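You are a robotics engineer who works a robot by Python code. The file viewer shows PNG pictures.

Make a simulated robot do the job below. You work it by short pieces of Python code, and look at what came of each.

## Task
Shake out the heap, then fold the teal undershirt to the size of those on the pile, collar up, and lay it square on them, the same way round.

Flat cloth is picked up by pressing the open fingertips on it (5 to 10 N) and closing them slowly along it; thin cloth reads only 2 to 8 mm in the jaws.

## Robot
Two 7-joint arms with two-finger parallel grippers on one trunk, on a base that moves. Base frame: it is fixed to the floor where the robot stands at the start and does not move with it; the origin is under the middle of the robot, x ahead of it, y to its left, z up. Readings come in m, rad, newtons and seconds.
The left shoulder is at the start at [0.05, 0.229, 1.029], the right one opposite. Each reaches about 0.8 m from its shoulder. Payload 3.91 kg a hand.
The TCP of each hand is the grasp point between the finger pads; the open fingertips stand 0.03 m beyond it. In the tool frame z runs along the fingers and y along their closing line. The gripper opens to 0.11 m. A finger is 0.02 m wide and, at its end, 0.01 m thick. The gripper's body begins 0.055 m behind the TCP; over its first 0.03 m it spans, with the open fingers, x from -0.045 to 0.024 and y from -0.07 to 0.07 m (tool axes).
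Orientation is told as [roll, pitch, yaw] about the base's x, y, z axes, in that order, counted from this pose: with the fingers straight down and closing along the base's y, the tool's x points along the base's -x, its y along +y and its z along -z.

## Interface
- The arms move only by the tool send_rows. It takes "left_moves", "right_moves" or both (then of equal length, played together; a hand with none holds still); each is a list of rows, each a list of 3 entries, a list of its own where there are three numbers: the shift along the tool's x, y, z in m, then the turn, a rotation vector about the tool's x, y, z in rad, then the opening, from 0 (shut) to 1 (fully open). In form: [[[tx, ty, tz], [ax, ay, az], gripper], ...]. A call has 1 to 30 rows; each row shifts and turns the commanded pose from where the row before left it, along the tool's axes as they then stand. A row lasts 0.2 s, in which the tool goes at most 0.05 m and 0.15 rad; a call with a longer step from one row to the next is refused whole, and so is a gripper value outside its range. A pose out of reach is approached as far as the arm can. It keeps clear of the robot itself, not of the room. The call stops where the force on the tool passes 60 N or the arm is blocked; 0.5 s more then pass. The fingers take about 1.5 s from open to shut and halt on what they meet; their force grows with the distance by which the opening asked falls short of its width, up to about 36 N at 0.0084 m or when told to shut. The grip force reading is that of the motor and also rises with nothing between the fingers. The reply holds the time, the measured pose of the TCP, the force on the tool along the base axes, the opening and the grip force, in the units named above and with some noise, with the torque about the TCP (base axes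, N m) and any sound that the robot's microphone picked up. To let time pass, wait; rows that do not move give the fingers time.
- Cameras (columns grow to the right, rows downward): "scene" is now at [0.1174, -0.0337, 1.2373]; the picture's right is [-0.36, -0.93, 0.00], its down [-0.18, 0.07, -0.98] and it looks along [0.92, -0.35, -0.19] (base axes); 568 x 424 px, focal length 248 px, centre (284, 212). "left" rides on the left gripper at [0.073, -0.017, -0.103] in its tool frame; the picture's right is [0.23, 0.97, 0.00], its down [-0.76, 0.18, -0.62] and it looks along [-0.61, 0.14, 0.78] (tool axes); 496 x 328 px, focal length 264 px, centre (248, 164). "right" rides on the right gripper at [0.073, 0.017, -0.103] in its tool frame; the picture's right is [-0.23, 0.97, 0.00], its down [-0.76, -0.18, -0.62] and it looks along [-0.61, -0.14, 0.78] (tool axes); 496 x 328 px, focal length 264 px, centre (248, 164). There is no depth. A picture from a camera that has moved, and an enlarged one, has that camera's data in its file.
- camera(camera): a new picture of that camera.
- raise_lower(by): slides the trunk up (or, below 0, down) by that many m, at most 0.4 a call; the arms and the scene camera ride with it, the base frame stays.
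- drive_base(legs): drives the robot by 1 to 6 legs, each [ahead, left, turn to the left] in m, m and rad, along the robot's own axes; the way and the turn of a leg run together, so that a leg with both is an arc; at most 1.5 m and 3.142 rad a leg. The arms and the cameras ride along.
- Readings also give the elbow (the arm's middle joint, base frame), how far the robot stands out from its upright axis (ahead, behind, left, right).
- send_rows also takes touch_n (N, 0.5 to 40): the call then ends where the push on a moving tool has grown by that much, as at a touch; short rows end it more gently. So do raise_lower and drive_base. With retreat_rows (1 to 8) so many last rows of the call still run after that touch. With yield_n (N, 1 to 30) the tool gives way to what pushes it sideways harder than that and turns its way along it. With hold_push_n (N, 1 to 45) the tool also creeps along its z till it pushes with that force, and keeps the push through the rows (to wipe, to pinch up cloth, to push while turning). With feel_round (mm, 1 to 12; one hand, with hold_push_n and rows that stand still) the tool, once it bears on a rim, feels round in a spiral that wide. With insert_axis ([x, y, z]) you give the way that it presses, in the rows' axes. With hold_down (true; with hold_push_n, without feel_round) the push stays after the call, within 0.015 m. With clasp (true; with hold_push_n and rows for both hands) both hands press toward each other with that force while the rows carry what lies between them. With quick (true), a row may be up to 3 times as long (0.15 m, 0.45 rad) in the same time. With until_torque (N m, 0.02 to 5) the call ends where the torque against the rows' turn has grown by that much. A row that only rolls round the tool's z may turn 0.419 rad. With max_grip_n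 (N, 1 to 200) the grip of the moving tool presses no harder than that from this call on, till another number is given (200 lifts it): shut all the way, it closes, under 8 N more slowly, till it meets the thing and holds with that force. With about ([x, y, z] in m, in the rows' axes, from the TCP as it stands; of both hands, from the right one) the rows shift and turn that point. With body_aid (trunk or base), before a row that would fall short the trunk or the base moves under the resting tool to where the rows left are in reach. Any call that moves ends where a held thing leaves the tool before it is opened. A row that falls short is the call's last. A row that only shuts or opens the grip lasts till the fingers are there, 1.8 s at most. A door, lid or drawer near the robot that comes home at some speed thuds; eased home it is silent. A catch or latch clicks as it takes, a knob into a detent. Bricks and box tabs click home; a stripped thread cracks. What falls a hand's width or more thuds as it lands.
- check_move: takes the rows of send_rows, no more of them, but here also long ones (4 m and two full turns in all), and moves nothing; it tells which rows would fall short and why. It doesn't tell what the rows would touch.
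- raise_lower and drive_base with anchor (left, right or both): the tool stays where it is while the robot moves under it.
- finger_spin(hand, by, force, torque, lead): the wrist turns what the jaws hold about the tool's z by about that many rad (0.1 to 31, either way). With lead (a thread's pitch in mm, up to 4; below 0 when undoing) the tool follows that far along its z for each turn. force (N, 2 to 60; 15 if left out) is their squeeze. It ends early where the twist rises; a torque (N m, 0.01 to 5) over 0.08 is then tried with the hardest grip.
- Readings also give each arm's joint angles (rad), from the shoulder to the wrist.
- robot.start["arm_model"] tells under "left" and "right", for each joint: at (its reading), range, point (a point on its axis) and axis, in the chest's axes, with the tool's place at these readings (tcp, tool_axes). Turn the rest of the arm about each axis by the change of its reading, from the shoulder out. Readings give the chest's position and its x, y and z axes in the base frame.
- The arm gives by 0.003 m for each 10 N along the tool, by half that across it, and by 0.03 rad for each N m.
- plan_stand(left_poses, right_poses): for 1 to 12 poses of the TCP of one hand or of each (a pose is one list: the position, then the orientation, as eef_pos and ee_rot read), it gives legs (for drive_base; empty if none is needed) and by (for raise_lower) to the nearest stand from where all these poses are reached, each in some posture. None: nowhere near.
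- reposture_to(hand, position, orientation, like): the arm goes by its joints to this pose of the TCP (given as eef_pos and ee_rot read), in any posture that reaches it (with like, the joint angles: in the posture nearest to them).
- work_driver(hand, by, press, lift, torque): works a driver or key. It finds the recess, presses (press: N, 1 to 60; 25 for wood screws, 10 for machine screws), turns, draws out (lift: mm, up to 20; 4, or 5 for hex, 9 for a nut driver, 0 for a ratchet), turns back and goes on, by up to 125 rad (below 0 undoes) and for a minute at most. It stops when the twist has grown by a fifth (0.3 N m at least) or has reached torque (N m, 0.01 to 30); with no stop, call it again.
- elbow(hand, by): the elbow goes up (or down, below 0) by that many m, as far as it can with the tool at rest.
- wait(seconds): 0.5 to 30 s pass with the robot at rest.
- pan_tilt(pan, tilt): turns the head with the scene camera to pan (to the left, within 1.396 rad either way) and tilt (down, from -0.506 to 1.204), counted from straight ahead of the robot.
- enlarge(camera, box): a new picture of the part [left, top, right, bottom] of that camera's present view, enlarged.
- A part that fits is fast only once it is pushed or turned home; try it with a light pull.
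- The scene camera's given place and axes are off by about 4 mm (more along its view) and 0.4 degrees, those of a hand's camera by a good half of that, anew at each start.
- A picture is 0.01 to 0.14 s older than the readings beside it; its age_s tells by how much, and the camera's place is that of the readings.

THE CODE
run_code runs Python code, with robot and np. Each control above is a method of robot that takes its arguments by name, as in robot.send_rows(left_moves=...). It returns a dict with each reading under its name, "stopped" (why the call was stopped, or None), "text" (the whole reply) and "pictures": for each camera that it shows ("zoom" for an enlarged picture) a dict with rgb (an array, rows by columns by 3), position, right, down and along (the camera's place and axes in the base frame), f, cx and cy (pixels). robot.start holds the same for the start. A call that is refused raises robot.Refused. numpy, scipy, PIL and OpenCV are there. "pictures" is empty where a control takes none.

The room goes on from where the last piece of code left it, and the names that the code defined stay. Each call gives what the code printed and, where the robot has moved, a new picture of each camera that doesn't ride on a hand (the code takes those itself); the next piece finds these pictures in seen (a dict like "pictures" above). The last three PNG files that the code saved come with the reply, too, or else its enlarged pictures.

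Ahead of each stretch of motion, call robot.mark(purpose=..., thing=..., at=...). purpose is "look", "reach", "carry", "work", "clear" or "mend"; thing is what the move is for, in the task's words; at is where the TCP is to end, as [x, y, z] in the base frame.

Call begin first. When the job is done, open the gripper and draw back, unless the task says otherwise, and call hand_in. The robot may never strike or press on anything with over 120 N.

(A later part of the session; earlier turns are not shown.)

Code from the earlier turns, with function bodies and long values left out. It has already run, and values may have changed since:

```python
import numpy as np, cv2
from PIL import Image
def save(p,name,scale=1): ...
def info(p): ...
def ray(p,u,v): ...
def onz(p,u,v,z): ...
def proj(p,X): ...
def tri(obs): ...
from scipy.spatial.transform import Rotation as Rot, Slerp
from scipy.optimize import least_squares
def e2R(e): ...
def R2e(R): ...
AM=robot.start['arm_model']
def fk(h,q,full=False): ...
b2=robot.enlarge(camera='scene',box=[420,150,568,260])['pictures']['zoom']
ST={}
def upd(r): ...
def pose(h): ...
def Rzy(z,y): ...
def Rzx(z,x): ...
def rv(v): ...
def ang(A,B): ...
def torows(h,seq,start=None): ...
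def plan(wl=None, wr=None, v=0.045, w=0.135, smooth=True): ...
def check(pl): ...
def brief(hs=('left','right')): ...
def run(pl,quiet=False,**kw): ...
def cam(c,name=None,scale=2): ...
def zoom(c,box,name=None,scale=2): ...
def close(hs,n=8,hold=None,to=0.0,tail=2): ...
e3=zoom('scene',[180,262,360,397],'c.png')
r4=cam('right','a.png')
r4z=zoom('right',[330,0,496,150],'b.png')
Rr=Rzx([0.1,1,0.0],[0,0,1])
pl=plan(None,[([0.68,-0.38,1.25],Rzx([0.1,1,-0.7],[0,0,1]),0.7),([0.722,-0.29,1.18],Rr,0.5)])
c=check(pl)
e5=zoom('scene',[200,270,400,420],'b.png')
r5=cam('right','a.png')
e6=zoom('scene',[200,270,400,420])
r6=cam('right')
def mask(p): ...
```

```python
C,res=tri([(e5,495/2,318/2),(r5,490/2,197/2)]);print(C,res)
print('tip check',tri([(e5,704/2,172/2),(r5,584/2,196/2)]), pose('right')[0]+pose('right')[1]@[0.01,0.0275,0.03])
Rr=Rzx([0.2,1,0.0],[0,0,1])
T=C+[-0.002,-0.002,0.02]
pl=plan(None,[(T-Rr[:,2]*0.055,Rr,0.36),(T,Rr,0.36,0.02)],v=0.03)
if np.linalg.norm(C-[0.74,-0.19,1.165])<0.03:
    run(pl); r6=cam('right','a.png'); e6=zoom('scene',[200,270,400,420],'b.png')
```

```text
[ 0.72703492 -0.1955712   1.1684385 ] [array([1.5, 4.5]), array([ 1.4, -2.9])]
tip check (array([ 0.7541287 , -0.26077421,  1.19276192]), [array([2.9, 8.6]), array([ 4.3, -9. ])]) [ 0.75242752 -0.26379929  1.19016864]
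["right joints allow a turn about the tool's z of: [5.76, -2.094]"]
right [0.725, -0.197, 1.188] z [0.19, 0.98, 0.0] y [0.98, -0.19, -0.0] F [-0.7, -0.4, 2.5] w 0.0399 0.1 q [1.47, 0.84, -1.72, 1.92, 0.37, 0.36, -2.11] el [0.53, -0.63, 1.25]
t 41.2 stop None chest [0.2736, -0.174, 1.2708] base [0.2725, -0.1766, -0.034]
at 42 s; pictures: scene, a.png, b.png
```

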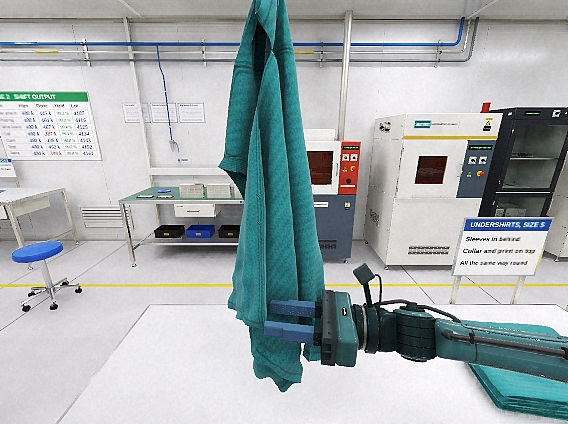

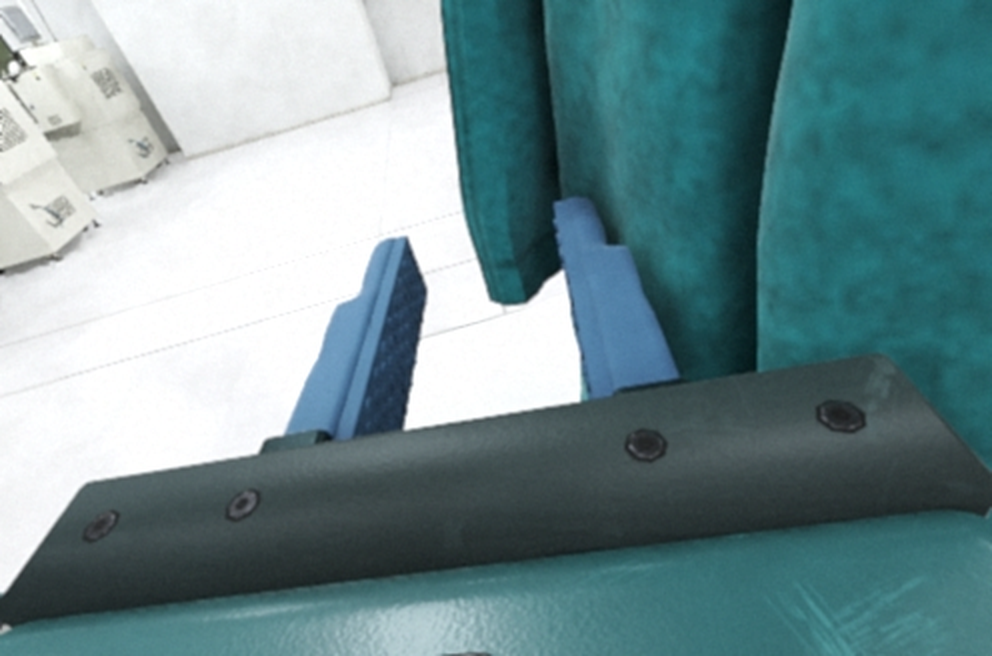

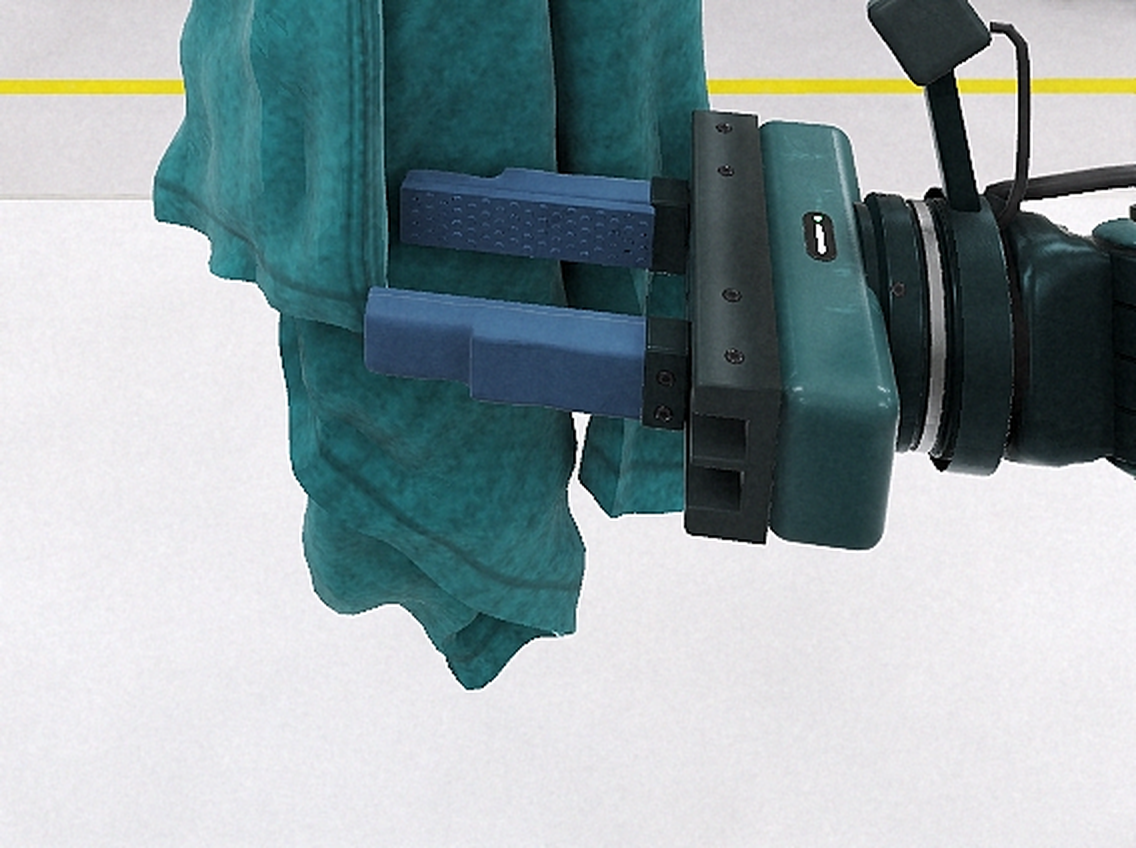

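```python
upd(robot.wait(seconds=1.5))
r6=cam('right','a.png'); e6=zoom('scene',[200,270,400,420],'b.png')
```

```text
at 45 s; pictures: scene, a.png, b.png
```

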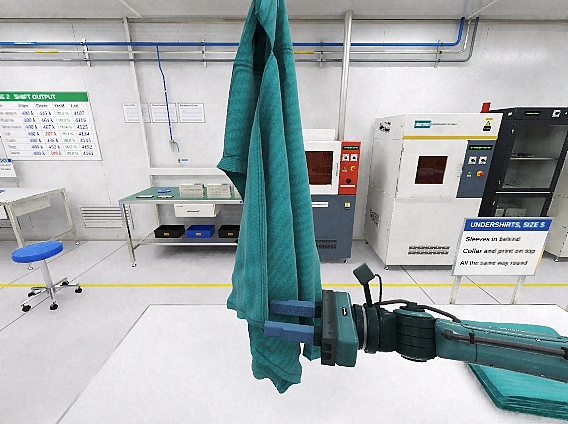

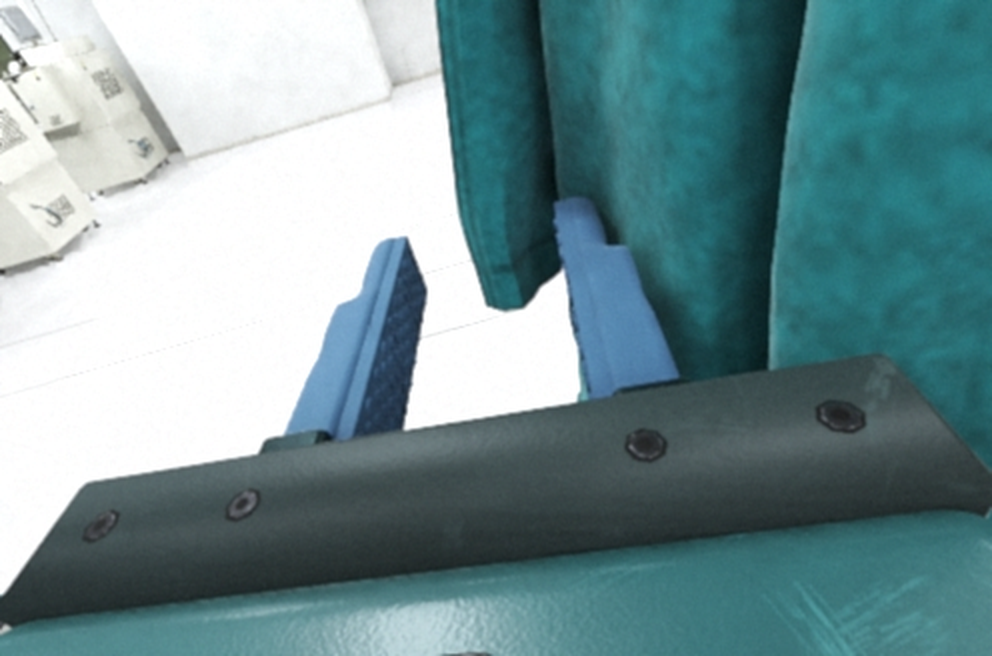

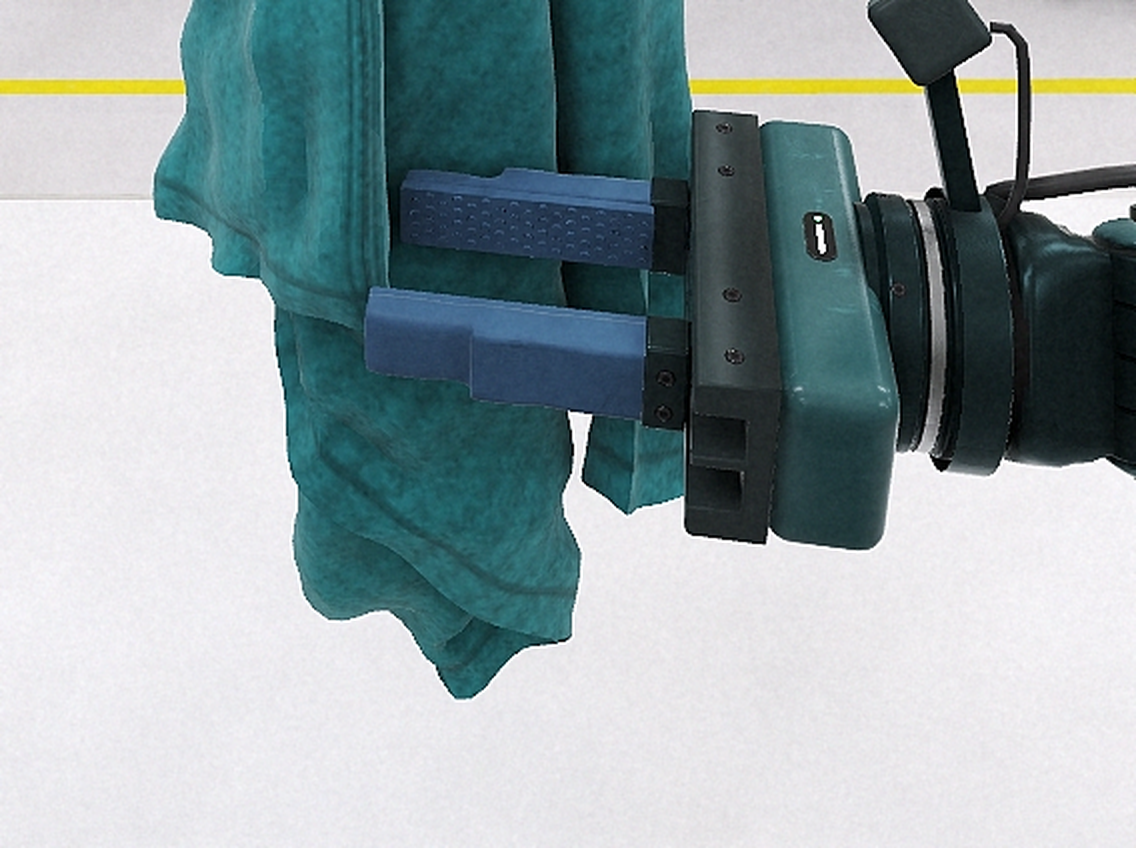

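```python
C,res=tri([(e6,392/2,335/2),(r6,490/2,307/2)]);print(C,res)
Rr=Rzx([0.55,0.83,0.0],[0,0,1])
T=C+[0.001,0.002,0.02]
run(plan(None,[(T-Rr[:,2]*0.02,Rr,0.3),(T,Rr,0.3,0.012)],v=0.02))
r7=cam('right','a.png'); e7=zoom('scene',[200,270,400,420],'b.png')
```

```text
[ 0.72433472 -0.16611583  1.16887716] [array([1.6, 3.3]), array([ 1., -3.])]
["right joints allow a turn about the tool's z of: [3.491, -2.618]"]
right [0.725, -0.164, 1.189] z [0.55, 0.83, -0.01] y [0.83, -0.55, 0.0] F [-0.5, 0.1, 2.1] w 0.0324 0.0 q [0.94, 0.7, -1.16, 2.15, 0.27, -0.36, -2.29] el [0.52, -0.6, 1.13]
t 46.8 stop None chest [0.2736, -0.174, 1.2708] base [0.2725, -0.1767, -0.034]
at 47 s; pictures: scene, a.png, b.png
```

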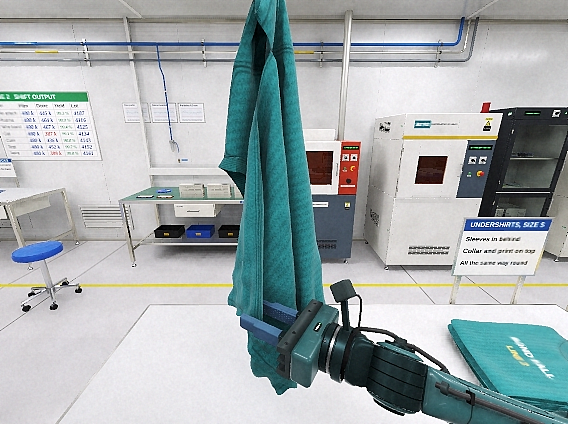

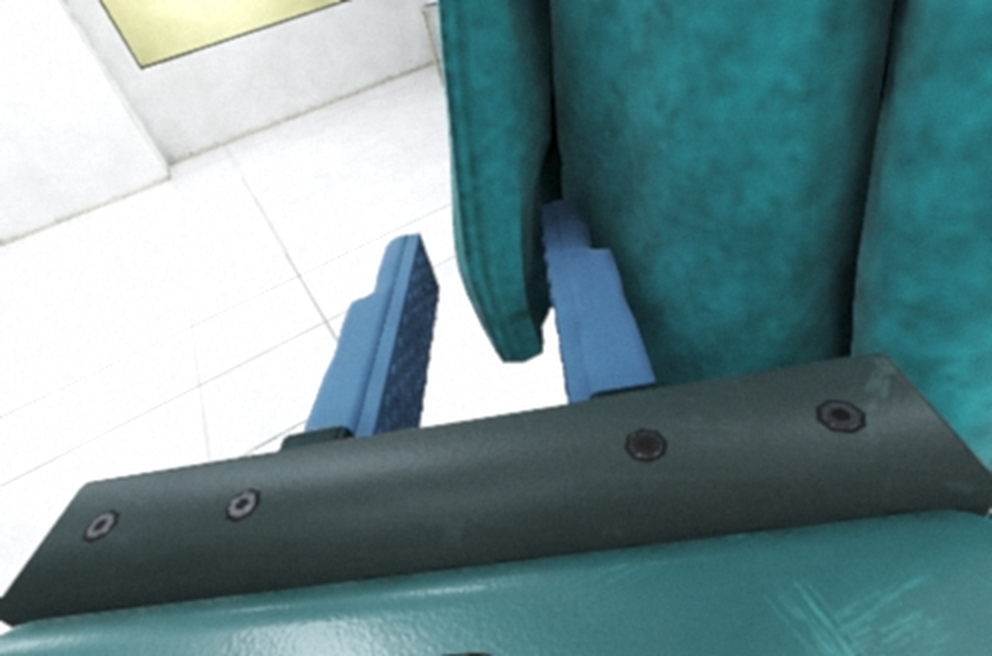

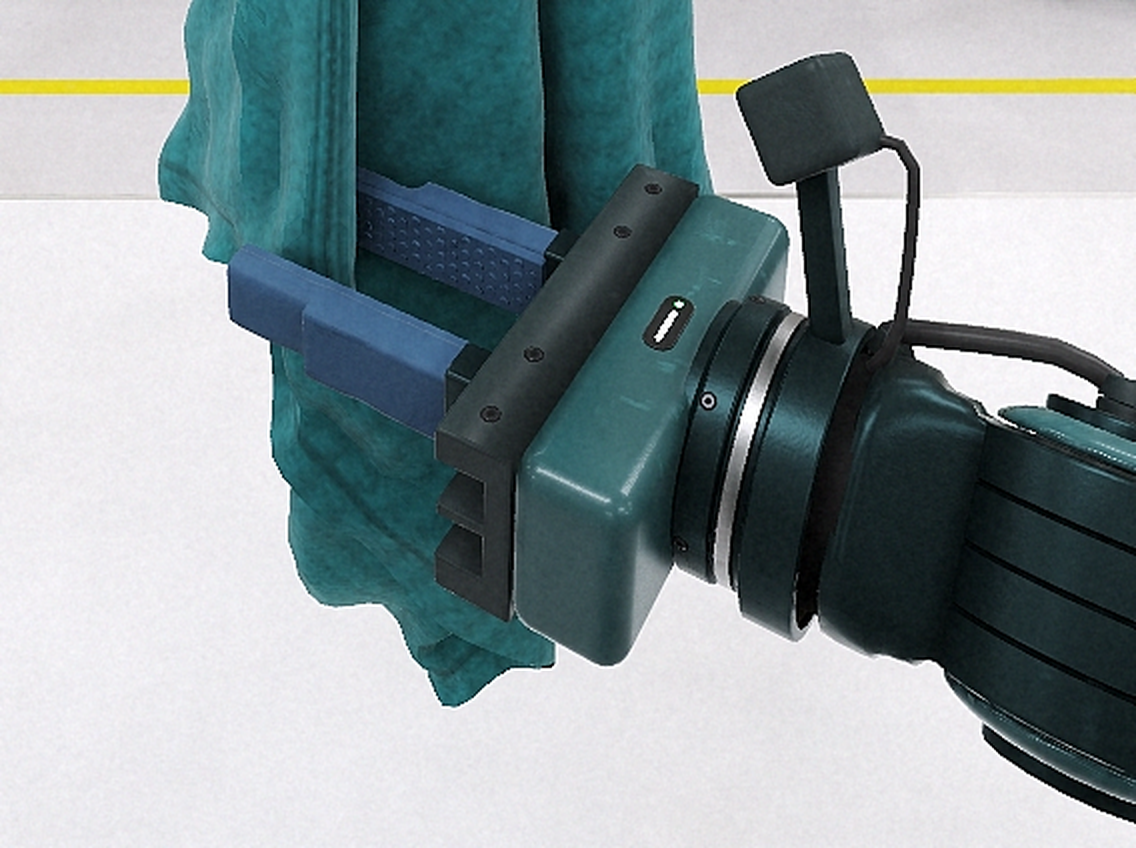

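```python
close(['right'],n=1,tail=1)
def tip(h,d=0.02):
    P,R=pose(h);return P+R[:,2]*d
print(tip('left'),tip('right'),np.linalg.norm(tip('left')-tip('right')))
EX=np.array([np.cos(-0.034),np.sin(-0.034),0]);EY=np.array([-EX[1],EX[0],0]);EZ=np.array([0,0,1.])
def V(a,b,c): return a*EX+b*EY+c*EZ
RL=Rzx(V(1,-0.25,-0.45),V(0,-1,0)); RR=Rzx(V(1,0.1,-0.45),V(0,1,0))
M=np.array([0.86,-0.20,1.57]); D=0.48
tl=M+EY*D/2; tr=M-EY*D/2
PL0,RL0=pose('left');PR0,RR0=pose('right')
def mid(A,B,t): return Slerp([0,1],Rot.from_matrix([A,B]))(t).as_matrix()
m0=(tip('left')+tip('right'))/2;d0=(tip('left')-tip('right'));d0/=np.linalg.norm(d0)
wl=[];wr=[]
for t in (0.25,0.5,0.75,1):
    d=d0*np.cos(t*np.pi/2)+EY*np.sin(t*np.pi/2);d/=np.linalg.norm(d);m=m0+(M-m0)*t
    A=mid(RL0,RL,t);B=mid(RR0,RR,t)
    wl.append((m+d*D/2-A[:,2]*0.02,A,0));wr.append((m-d*D/2-B[:,2]*0.02,B,0))
pl=plan(wl,wr);c=check(pl)
```

```text
['left_mean force: [-0.08, 0.12, -1.79]', 'right_mean force: [-0.48, 0.02, 2.31]', "right joints allow a turn about the tool's z of: [3.491, -2.618]"]
right [0.725, -0.164, 1.189] z [0.55, 0.84, -0.01] y [0.84, -0.55, 0.0] F [-0.5, 0.0, 2.3] w 0.0027 35.8 q [0.94, 0.7, -1.16, 2.15, 0.27, -0.36, -2.29] el [0.51, -0.6, 1.13]
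t 49.2 stop None chest [0.2737, -0.1738, 1.2708] base [0.2725, -0.1766, -0.034]
[ 0.79285517 -0.15746411  1.67661682] [ 0.7362971  -0.14719535  1.18916471] 0.49082972241734685
12 rows: left hand would fall short: row 4 (row 4: the arm is stretched; short by 0.013 m and 0.07 rad; another posture of the arm reaches the last pose; with body_aid the robot looks for a place from which the rows are in reach)
right hand would fall short: row 6, 7, 8, 9, 10, 11, 12 (row 6: joint 3, 7 at its end (1 is at the shoulder); short by 0.023 m and 0.07 rad; another posture of the arm reaches the last pose; with body_aid the robot looks for a place from which the rows are in reach)
at 49 s; pictures: scene
```

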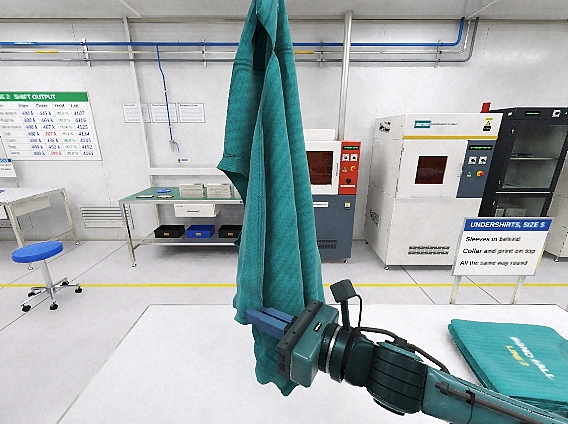

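```python
def ik_track(h,seq,q0=None,chest=None,yaw=None,verbose=False):
    q=np.array(ST[h+'_joint angles'] if q0 is None else q0,float);rng=np.array(AM[h]['range'])
    c=np.array(ST['chest position'] if chest is None else chest);ya=ST['robot x, y, heading'][2] if yaw is None else yaw
    Rc=rv([0,0,ya]);out=[]
    for p,Q,g in seq:
        pc=Rc.T@(p-c);Qc=Rc.T@Q;qp=q.copy()
        def f(x):
            P,R=fk(h,x);return np.r_[(P-pc)*10,Rot.from_matrix(R.T@Qc).as_rotvec()*2,(x-qp)*0.03]
        s=least_squares(f,np.clip(q,rng[:,0]+0.051,rng[:,1]-0.051),bounds=(rng[:,0]+0.05,rng[:,1]-0.05));q=s.x
        out.append((q.copy(),np.linalg.norm(s.fun[:3])/10,np.linalg.norm(s.fun[3:6])/2))
        if verbose: print(q.round(2),round(out[-1][1],3),round(out[-1][2],3))
    return out
M=np.array([0.83,-0.20,1.56])
RRs=[Rzx(V(0.3,0.9,-0.3),V(0,0.3,1)),Rzx(V(0.45,0.7,-0.55),V(0,0.7,0.7)),Rzx(V(0.7,0.4,-0.55),V(0,1,0.3)),RR]
wl=[];wr=[]
for t,B,tm in zip((0.25,0.5,0.75,1),RRs,(0.05,0.3,0.65,1)):
    d=d0*np.cos(t*np.pi/2)+EY*np.sin(t*np.pi/2);d/=np.linalg.norm(d);m=m0+(M-m0)*tm
    A=mid(RL0,RL,t)
    wl.append((m+d*D/2-A[:,2]*0.02,A,0));wr.append((m-d*D/2-B[:,2]*0.02,B,0))
pl=plan(wl,wr);c=check(pl)
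_=ik_track('right',pl['right'],verbose=True)
```

```text
15 rows: every row is in reach
[ 1.29  0.89 -1.44  2.15  0.53 -0.19 -2.32] 0.0 0.001
[ 1.84  0.94 -1.97  2.11  0.56  0.05 -2.16] 0.0 0.001
[ 2.22  0.88 -2.34  2.04  0.44  0.29 -1.94] 0.0 0.0
[ 2.43  0.86 -2.51  2.03  0.39  0.33 -1.85] 0.0 0.0
[ 2.53  0.89 -2.52  2.01 -0.    0.37 -1.47] 0.0 0.0
[ 2.62  0.9  -2.52  1.98 -0.28  0.44 -1.21] 0.0 0.0
[ 2.7   0.9  -2.52  1.93 -0.43  0.54 -1.06] 0.0 0.0
[ 2.77  0.89 -2.52  1.9  -0.57  0.59 -0.99] 0.0 0.0
[ 2.84  0.87 -2.52  1.85 -0.67  0.65 -0.96] 0.0 0.0
[ 2.89  0.84 -2.52  1.79 -0.74  0.7  -0.96] 0.0 0.0
[ 2.92  0.81 -2.49  1.73 -0.83  0.74 -0.96] 0.0 0.0
[ 2.92  0.77 -2.44  1.66 -0.94  0.8  -0.94] 0.0 0.0
[ 2.92  0.73 -2.4   1.58 -1.02  0.85 -0.95] 0.0 0.0
[ 2.92  0.67 -2.38  1.5  -1.09  0.87 -0.97] 0.0 0.0
[ 2.92  0.6  -2.37  1.4  -1.14  0.89 -1.01] 0.0 0.0
at 51 s; pictures: scene
```

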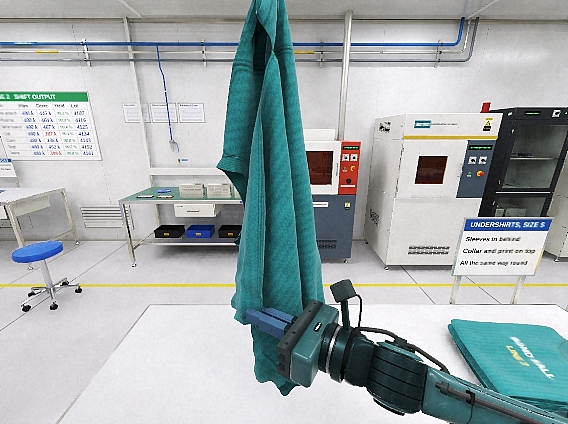

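```python
robot.mark(purpose='work',thing='teal undershirt: spread and shake out',at=wr[-1][0].tolist())
run(pl); upd(robot.wait(seconds=1))
s6=cam('scene','s.png'); l6=cam('left','a.png'); r8=cam('right','b.png')
```

```text
["left joints allow a turn about the tool's z of: [1.92, -4.189]", "right joints allow a turn about the tool's z of: [4.014, -2.094]"]
left [0.82, 0.045, 1.568] z [0.88, -0.25, -0.4] y [-0.41, 0.02, -0.91] F [0.1, -0.2, -0.7] w 0.0051 36.2 q [2.69, 0.75, -1.98, 1.39, -1.3, 1.02, -1.03] el [0.45, 0.25, 1.48]
right [0.802, -0.443, 1.567] z [0.91, 0.06, -0.41] y [0.41, -0.02, 0.91] F [-0.1, 1.3, 0.0] w 0.0027 35.7 q [2.7, 0.73, -1.99, 1.41, -1.43, 1.09, -0.93] el [0.42, -0.6, 1.49]
t 54.8 stop None chest [0.2741, -0.174, 1.2701] base [0.2726, -0.1766, -0.034]
at 57 s; pictures: scene, s.png, a.png, b.png
```

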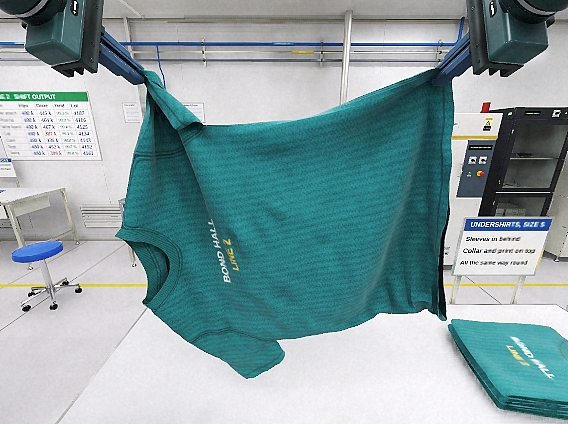

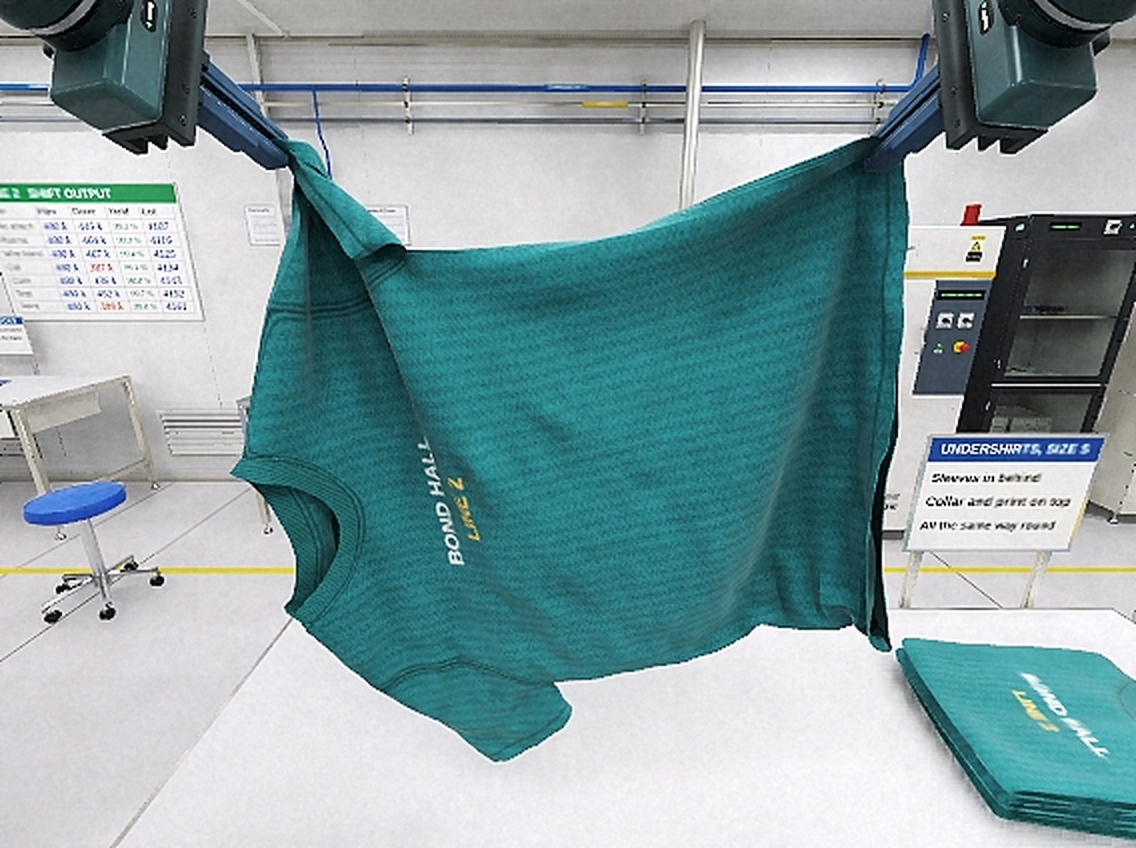

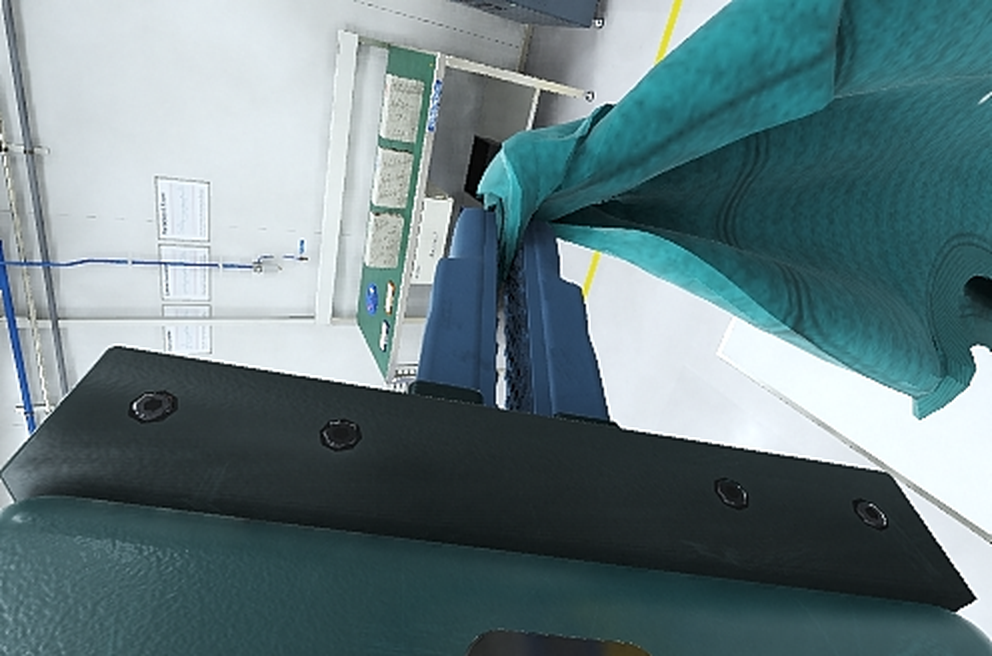

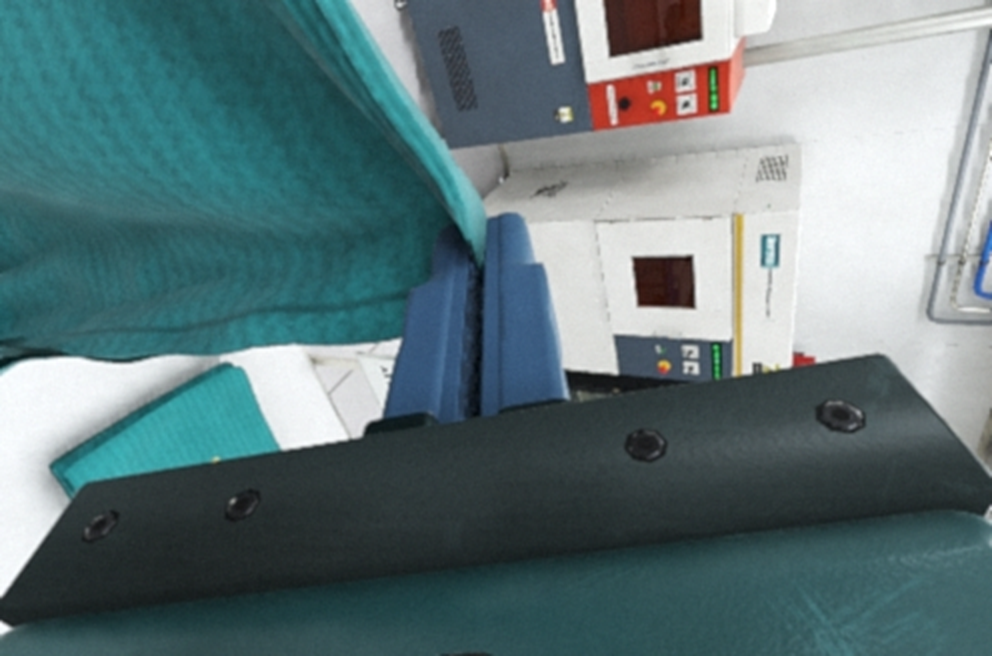

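```python
def onx(p,u,v,x):
    o,d=ray(p,u,v); return o+d*((x-o@EX)/(d@EX))
x0=(tip('left',0.035)@EX+tip('right',0.035)@EX)/2
for n,(u,v) in dict(gl=(290,160),gr=(885,150),pitA=(370,270),shA=(268,318),cA=(233,472),cB=(287,608),shB=(385,692),slB1=(500,760),slB2=(572,712),pitB=(555,685),hemB=(888,648),midA=(600,240),midB=(700,662)).items():
    X=onx(s6,u/2,v/2,x0);print(n,round(X@EY,3),round(X[2],3))
print(x0)
e8=zoom('scene',[330,250,470,345],'a.png')
e9=zoom('scene',[110,55,250,175],'b.png')
for z in (1.45,1.5,1.55):
  for x in (0.98,1.02,1.06):
    A=Rzx(V(1,-0.1,0.0),V(0,-1,0)); B=Rzx(V(1,0.0,0.0),V(0,1,0))
    pl=plan([([x,0.05,z+0.07],A,0)],[([x-0.017,-0.44,z],B,0)]);print(x,z);check(pl)
```

```text
gl 0.059 1.554
gr -0.419 1.561
pitA 0.004 1.469
shA 0.099 1.429
cA 0.159 1.283
cB 0.132 1.127
shB 0.041 1.016
slB1 -0.084 0.915
slB2 -0.17 0.987
pitB -0.15 1.026
hemB -0.513 1.076
midA -0.192 1.493
midB -0.31 1.057
0.8483101979839609
0.98 1.45
5 rows: every row is in reach
1.02 1.45
6 rows: every row is in reach
1.06 1.45
6 rows: every row is in reach
0.98 1.5
4 rows: every row is in reach
1.02 1.5
5 rows: every row is in reach
1.06 1.5
6 rows: left hand would fall short: row 6 (row 6: the arm is stretched; short by 0.01 m and 0.017 rad; no clear posture reaches the last pose from here; it does with the base 0.1 m ahead and 0.0 to the left; with body_aid the robot looks for a place from which the rows are in reach)
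0.98 1.55
4 rows: every row is in reach
1.02 1.55
5 rows: every row is in reach
1.06 1.55
6 rows: left hand would fall short: row 5, 6 (row 5: the arm is stretched; short by 0.004 m and 0.0 rad; no clear posture reaches the last pose from here; it does with the base 0.1 m ahead and 0.0 to the left; with body_aid the robot looks for a place from which the rows are in reach)
at 59 s; pictures: scene, a.png, b.png
```

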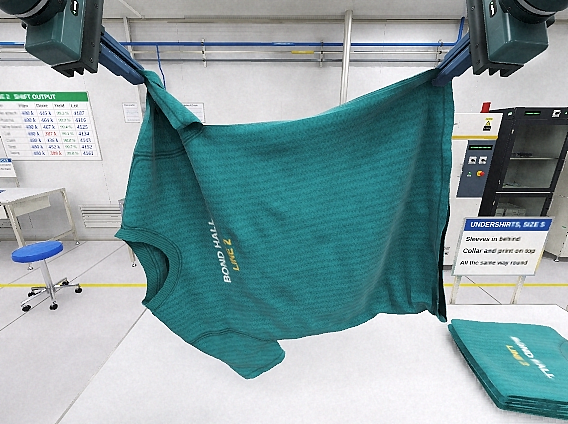

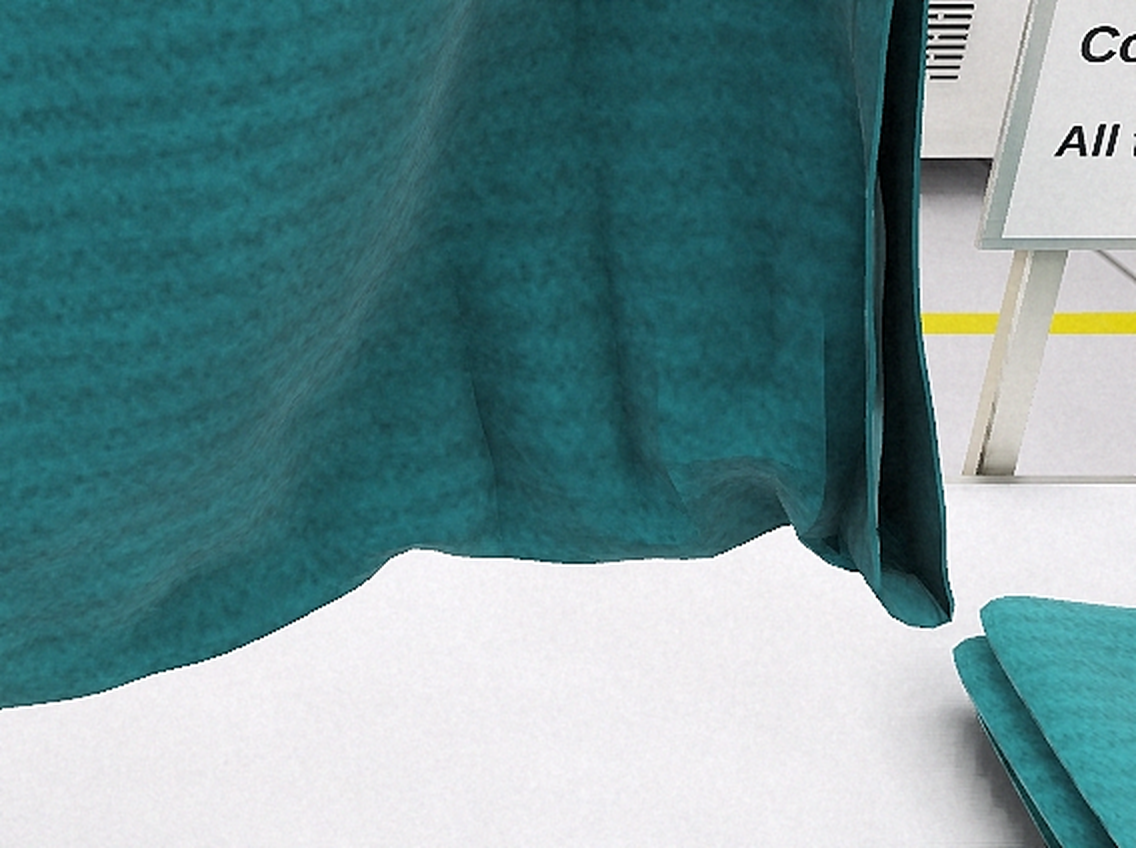

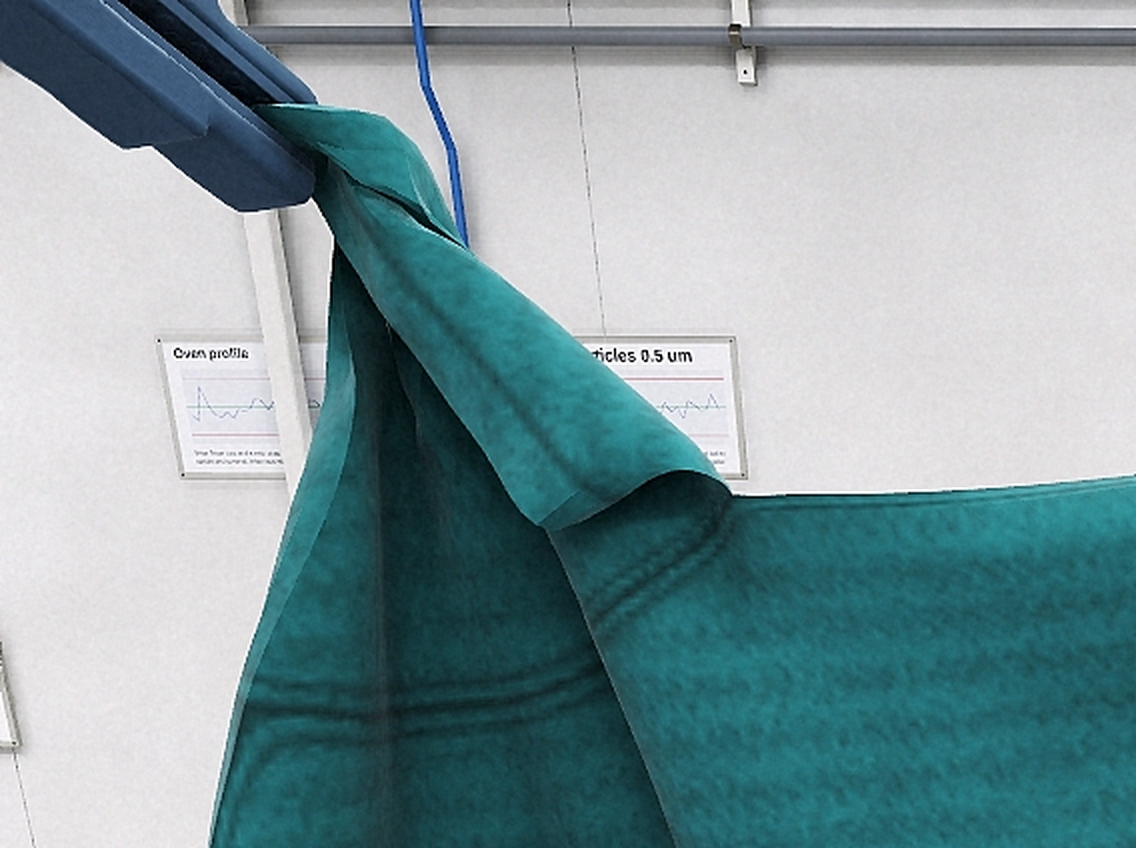

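```python
def T2(a,b,z): return a*EX+b*EY+z*EZ   # table-aligned coordinates
def toT(P): return np.array([P@EX,P@EY,P[2]])
print(toT(tip('left')),toT(tip('right')))
RL=Rzx(V(1,-0.2,-0.3),V(0,-1,0)); RR=Rzx(V(1,0.1,-0.3),V(0,1,0))
def W(t,R,g=0,d=0.02): return (T2(*t)-R[:,2]*d,R,g)
pl=plan([W((0.80,0.065,1.60),RL)],[W((0.80,-0.42,1.53),RR)]);check(pl)
run(pl)
def shake(d,n):
    out={}
    for h in('left','right'):
        P,R=pose(h);seq=[]
        for i in range(n): seq+=[(P+d,R,0),(P+d,R,0),(P,R,0),(P,R,0)]
        out[h]=seq
    return out
sh=shake(V(0.12,0,0.06),3);c=check(sh)
if 'every row' in c['text']:
    run(sh,quick=True); upd(robot.wait(seconds=1.5))
s7=cam('scene','s.png')
```

```text
[0.83519172 0.06815316 1.560328  ] [ 0.83446248 -0.41365989  1.55853816]
2 rows: every row is in reach
["left joints allow a turn about the tool's z of: [2.094, -3.84]", "right joints allow a turn about the tool's z of: [3.665, -2.269]"]
left [0.783, 0.042, 1.606] z [0.93, -0.22, -0.29] y [-0.29, 0.01, -0.96] F [0.1, -0.2, -0.9] w 0.0051 36.4 q [2.69, 0.8, -1.8, 1.48, -1.5, 1.1, -0.92] el [0.44, 0.26, 1.48]
right [0.766, -0.449, 1.536] z [0.96, 0.06, -0.28] y [0.28, -0.01, 0.96] F [0.1, 1.6, 0.7] w 0.0027 35.8 q [2.68, 0.95, -1.89, 1.75, -1.7, 1.07, -0.74] el [0.4, -0.65, 1.44]
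t 59.6 stop None chest [0.2741, -0.1742, 1.2699] base [0.2726, -0.1766, -0.034]
12 rows: every row is in reach
["left joints allow a turn about the tool's z of: [2.094, -3.84]", "right joints allow a turn about the tool's z of: [3.665, -2.269]"]
left [0.783, 0.042, 1.605] z [0.93, -0.21, -0.28] y [-0.29, 0.0, -0.96] F [-0.1, -0.1, -1.5] w 0.0051 36.0 q [2.69, 0.8, -1.81, 1.49, -1.51, 1.09, -0.91] el [0.44, 0.26, 1.47]
right [0.766, -0.448, 1.535] z [0.96, 0.06, -0.28] y [0.28, -0.01, 0.96] F [-0.4, 1.4, 0.4] w 0.0027 35.5 q [2.62, 0.96, -1.81, 1.76, -1.73, 1.1, -0.74] el [0.41, -0.65, 1.44]
t 67.2 stop None chest [0.2735, -0.1742, 1.2706] base [0.2726, -0.1766, -0.034]
at 69 s; pictures: scene, s.png
```

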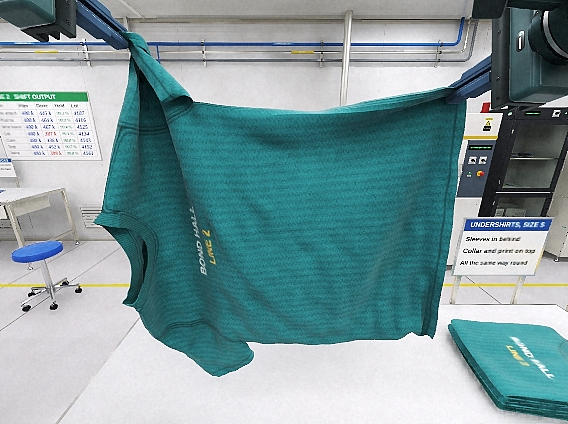

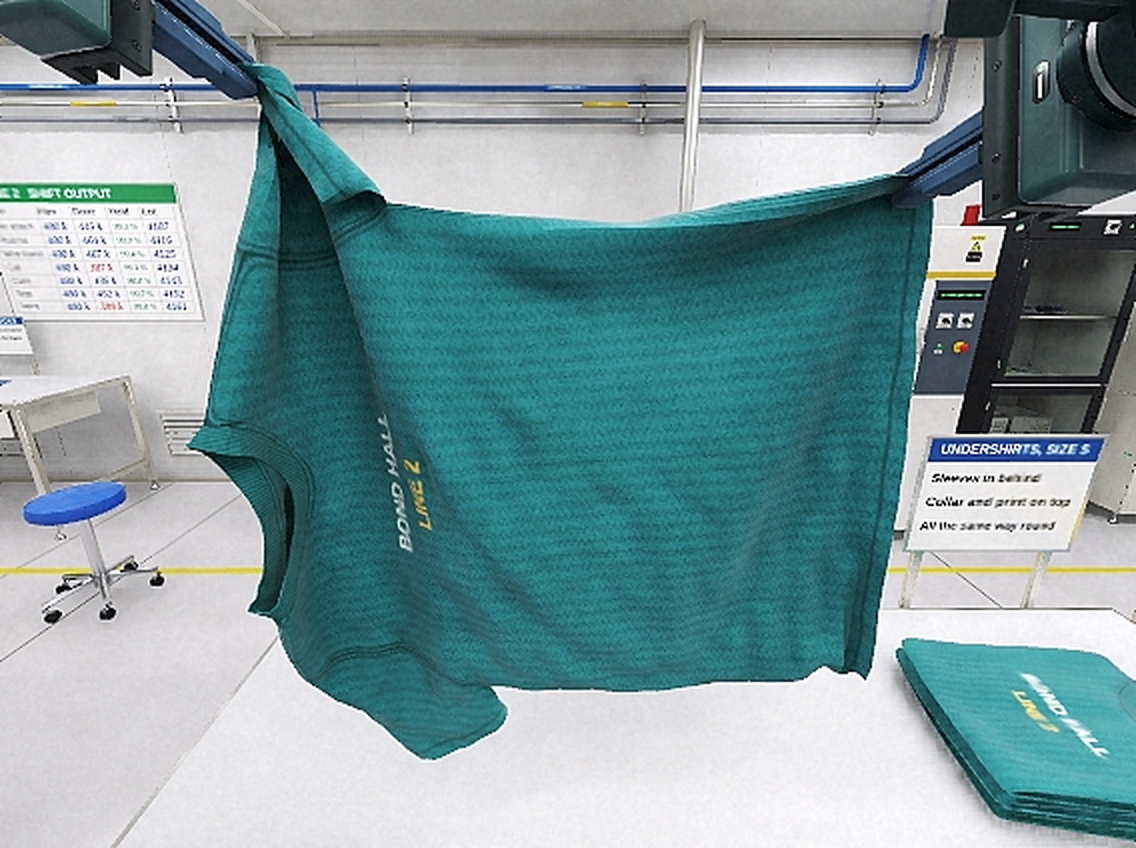

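```python
def ortho(p,z,x0,x1,y0,y1,res=0.001,grid=0.05,name=None):
    # top view in table coordinates: up = far (x), right = -y
    xs=np.arange(x1,x0,-res);ys=np.arange(y1,y0,-res)
    X=xs[:,None,None]*EX+ys[None,:,None]*EY+z*EZ
    uv=proj(p,X).astype(np.float32)
    im=cv2.remap(p['rgb'],uv[...,0]-0.5,uv[...,1]-0.5,cv2.INTER_CUBIC)
    im=np.ascontiguousarray(im)
    if grid:
        ov=im.copy()
        for x in np.arange(np.ceil(x0/grid)*grid,x1,grid):
            r=int(round((x1-x)/res));cv2.line(ov,(0,r),(im.shape[1],r),(255,60,60),1)
        for y in np.arange(np.ceil(y0/grid)*grid,y1,grid):
            c=int(round((y1-y)/res));cv2.line(ov,(c,0),(c,im.shape[0]),(255,60,60),1)
        im=cv2.addWeighted(im,0.7,ov,0.3,0)
        for x in np.arange(np.ceil(x0/grid)*grid,x1,grid):
            cv2.putText(im,'%.2f'%x,(2,int((x1-x)/res)-2),0,0.42,(200,0,0),1)
        for y in np.arange(np.ceil(y0/grid)*grid,y1,grid):
            cv2.putText(im,'%.2f'%y,(int((y1-y)/res)+2,im.shape[0]-4),0,0.38,(200,0,0),1)
    if name: Image.fromarray(im).save(name)
    return im
pz=zoom('scene',[435,310,568,420],'a.png')
ortho(b2,0.855,0.72,1.2,-1.16,-0.62,0.0006,name='b.png');ortho(pz,0.855,0.72,1.2,-1.16,-0.62,0.0006,name='c.png')
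```

```text
at 72 s; pictures: a.png, b.png, c.png
```

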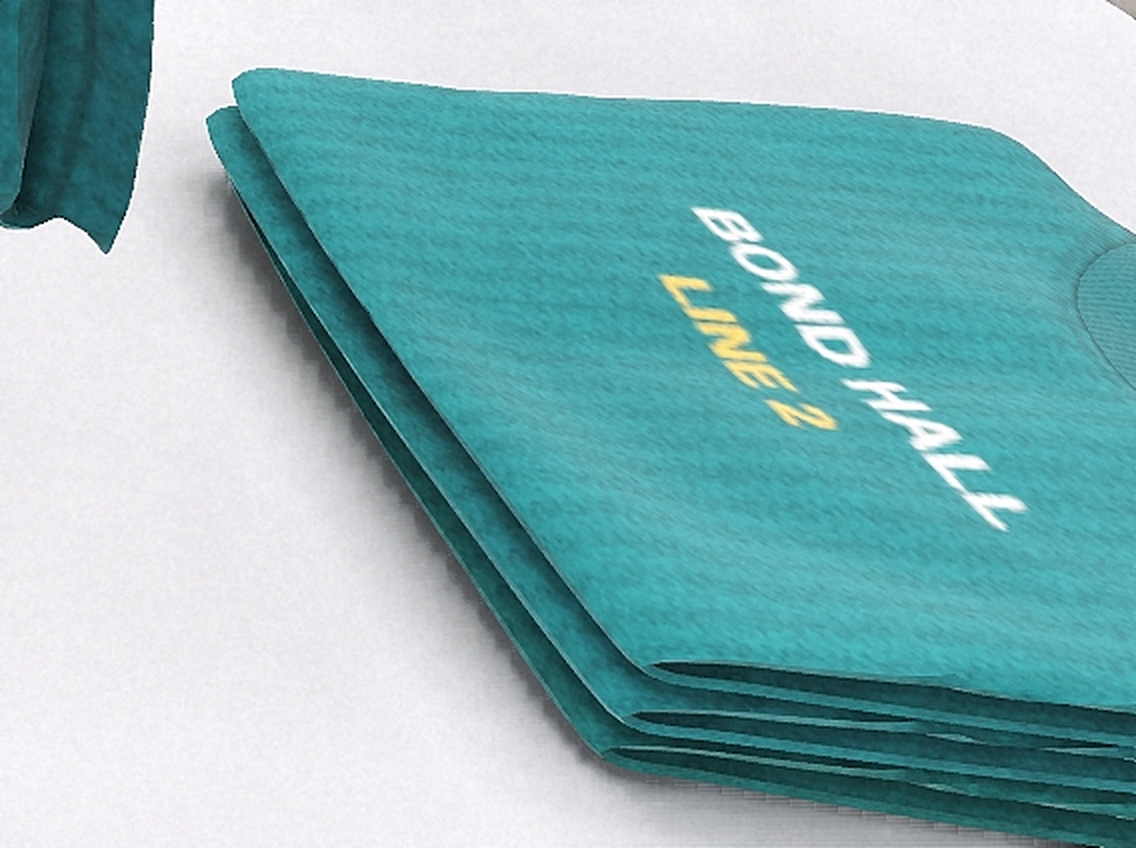

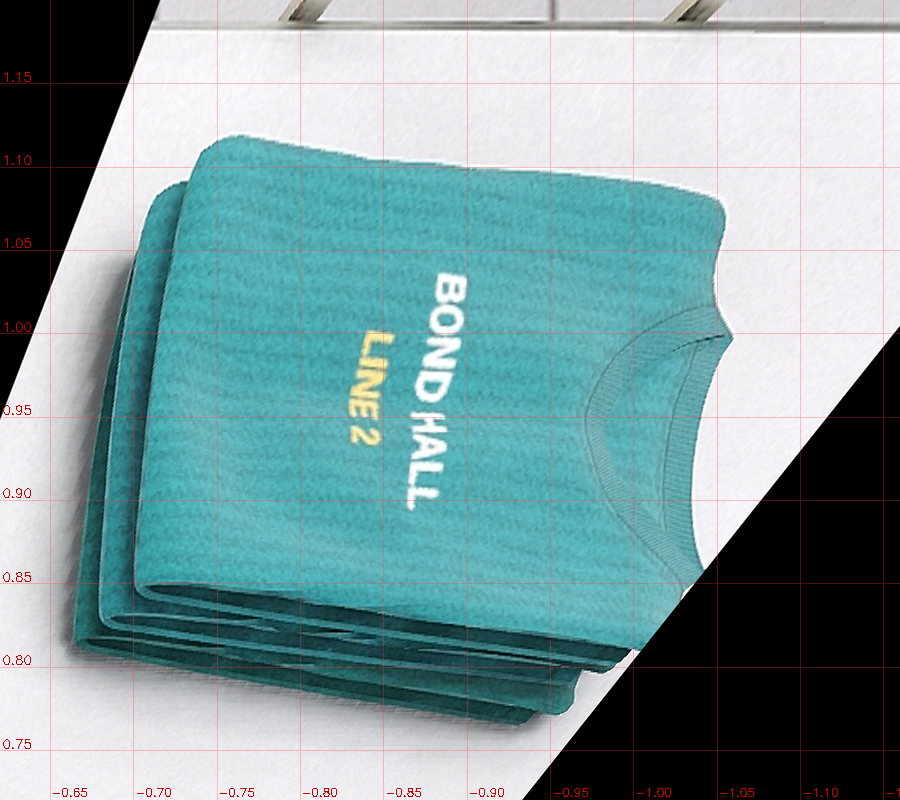

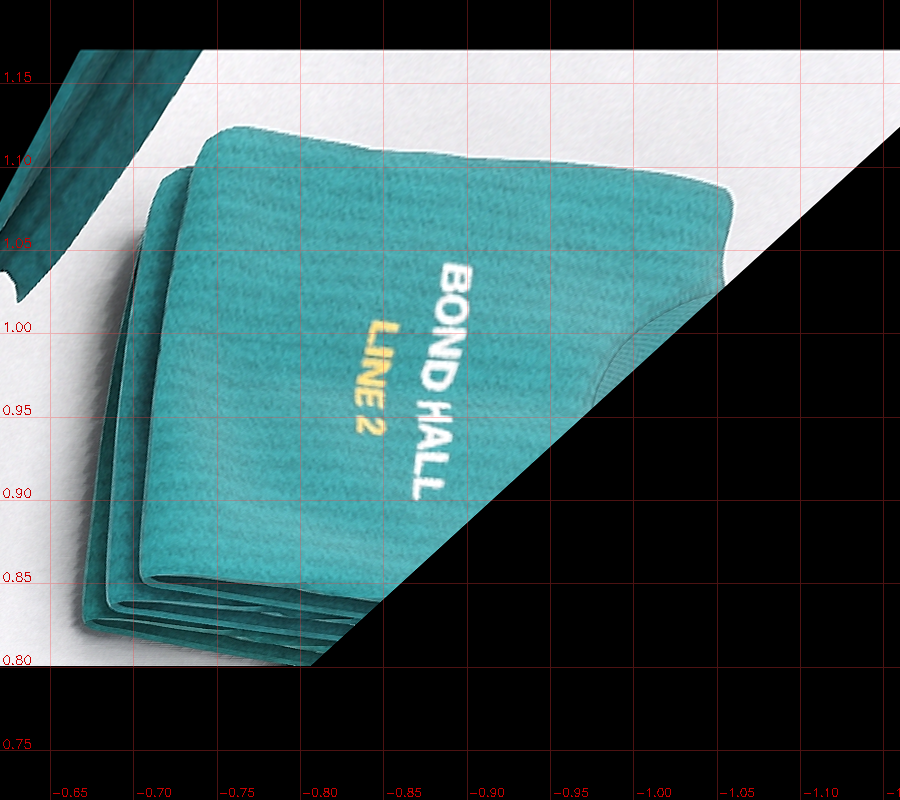

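```python
def RLt(t,i=0.15): return Rzx(V(np.cos(t),-i,-np.sin(t)),V(0,-1,0))
def RRt(t,i=0.08): return Rzx(V(np.cos(t),i,-np.sin(t)),V(0,1,0))
YL,YR=0.068,-0.42
path=[(1.05,1.44,0.05),(1.06,1.375,0.05),(1.0,1.325,0.15),(0.93,1.26,0.3),(0.75,1.08,0.6)]
wl=[W((x,YL,z+0.07),RLt(t))+(vv,) for (x,z,t),vv in zip(path,(0.04,0.02,0.025,0.025,0.025))]
wr=[W((x,YR,z),RRt(t))+(vv,) for (x,z,t),vv in zip(path,(0.04,0.02,0.025,0.025,0.025))]
pl=plan(wl,wr);c=check(pl)
if 'every row' in c['text']:
    robot.mark(purpose='work',thing='teal undershirt: lay it flat, print down',at=T2(0.47,YR,0.84).tolist())
    run(pl); upd(robot.pan_tilt(pan=0,tilt=0.85)); s8=cam('scene','s.png')
```

```text
31 rows: every row is in reach
["left joints allow a turn about the tool's z of: [3.316, -4.538]", "right joints allow a turn about the tool's z of: [4.538, -3.491]"]
["left joints allow a turn about the tool's z of: [2.967, -3.316]", "right joints allow a turn about the tool's z of: [3.142, -3.142]"]
left [0.735, 0.048, 1.162] z [0.81, -0.18, -0.56] y [-0.56, 0.03, -0.83] F [0.4, -0.1, -0.7] w 0.0051 36.0 q [2.04, 1.29, -2.08, 2.43, -2.47, 0.96, -0.18] el [0.44, 0.34, 1.31]
right [0.718, -0.447, 1.091] z [0.82, 0.05, -0.56] y [0.57, -0.02, 0.82] F [0.2, 1.4, 0.5] w 0.0027 36.5 q [1.7, 1.3, -2.0, 2.39, -2.79, 0.98, -0.06] el [0.4, -0.7, 1.27]
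t 80.6 stop None chest [0.2736, -0.1742, 1.2695] base [0.2726, -0.1766, -0.034]
at 82 s; pictures: scene, s.png
```

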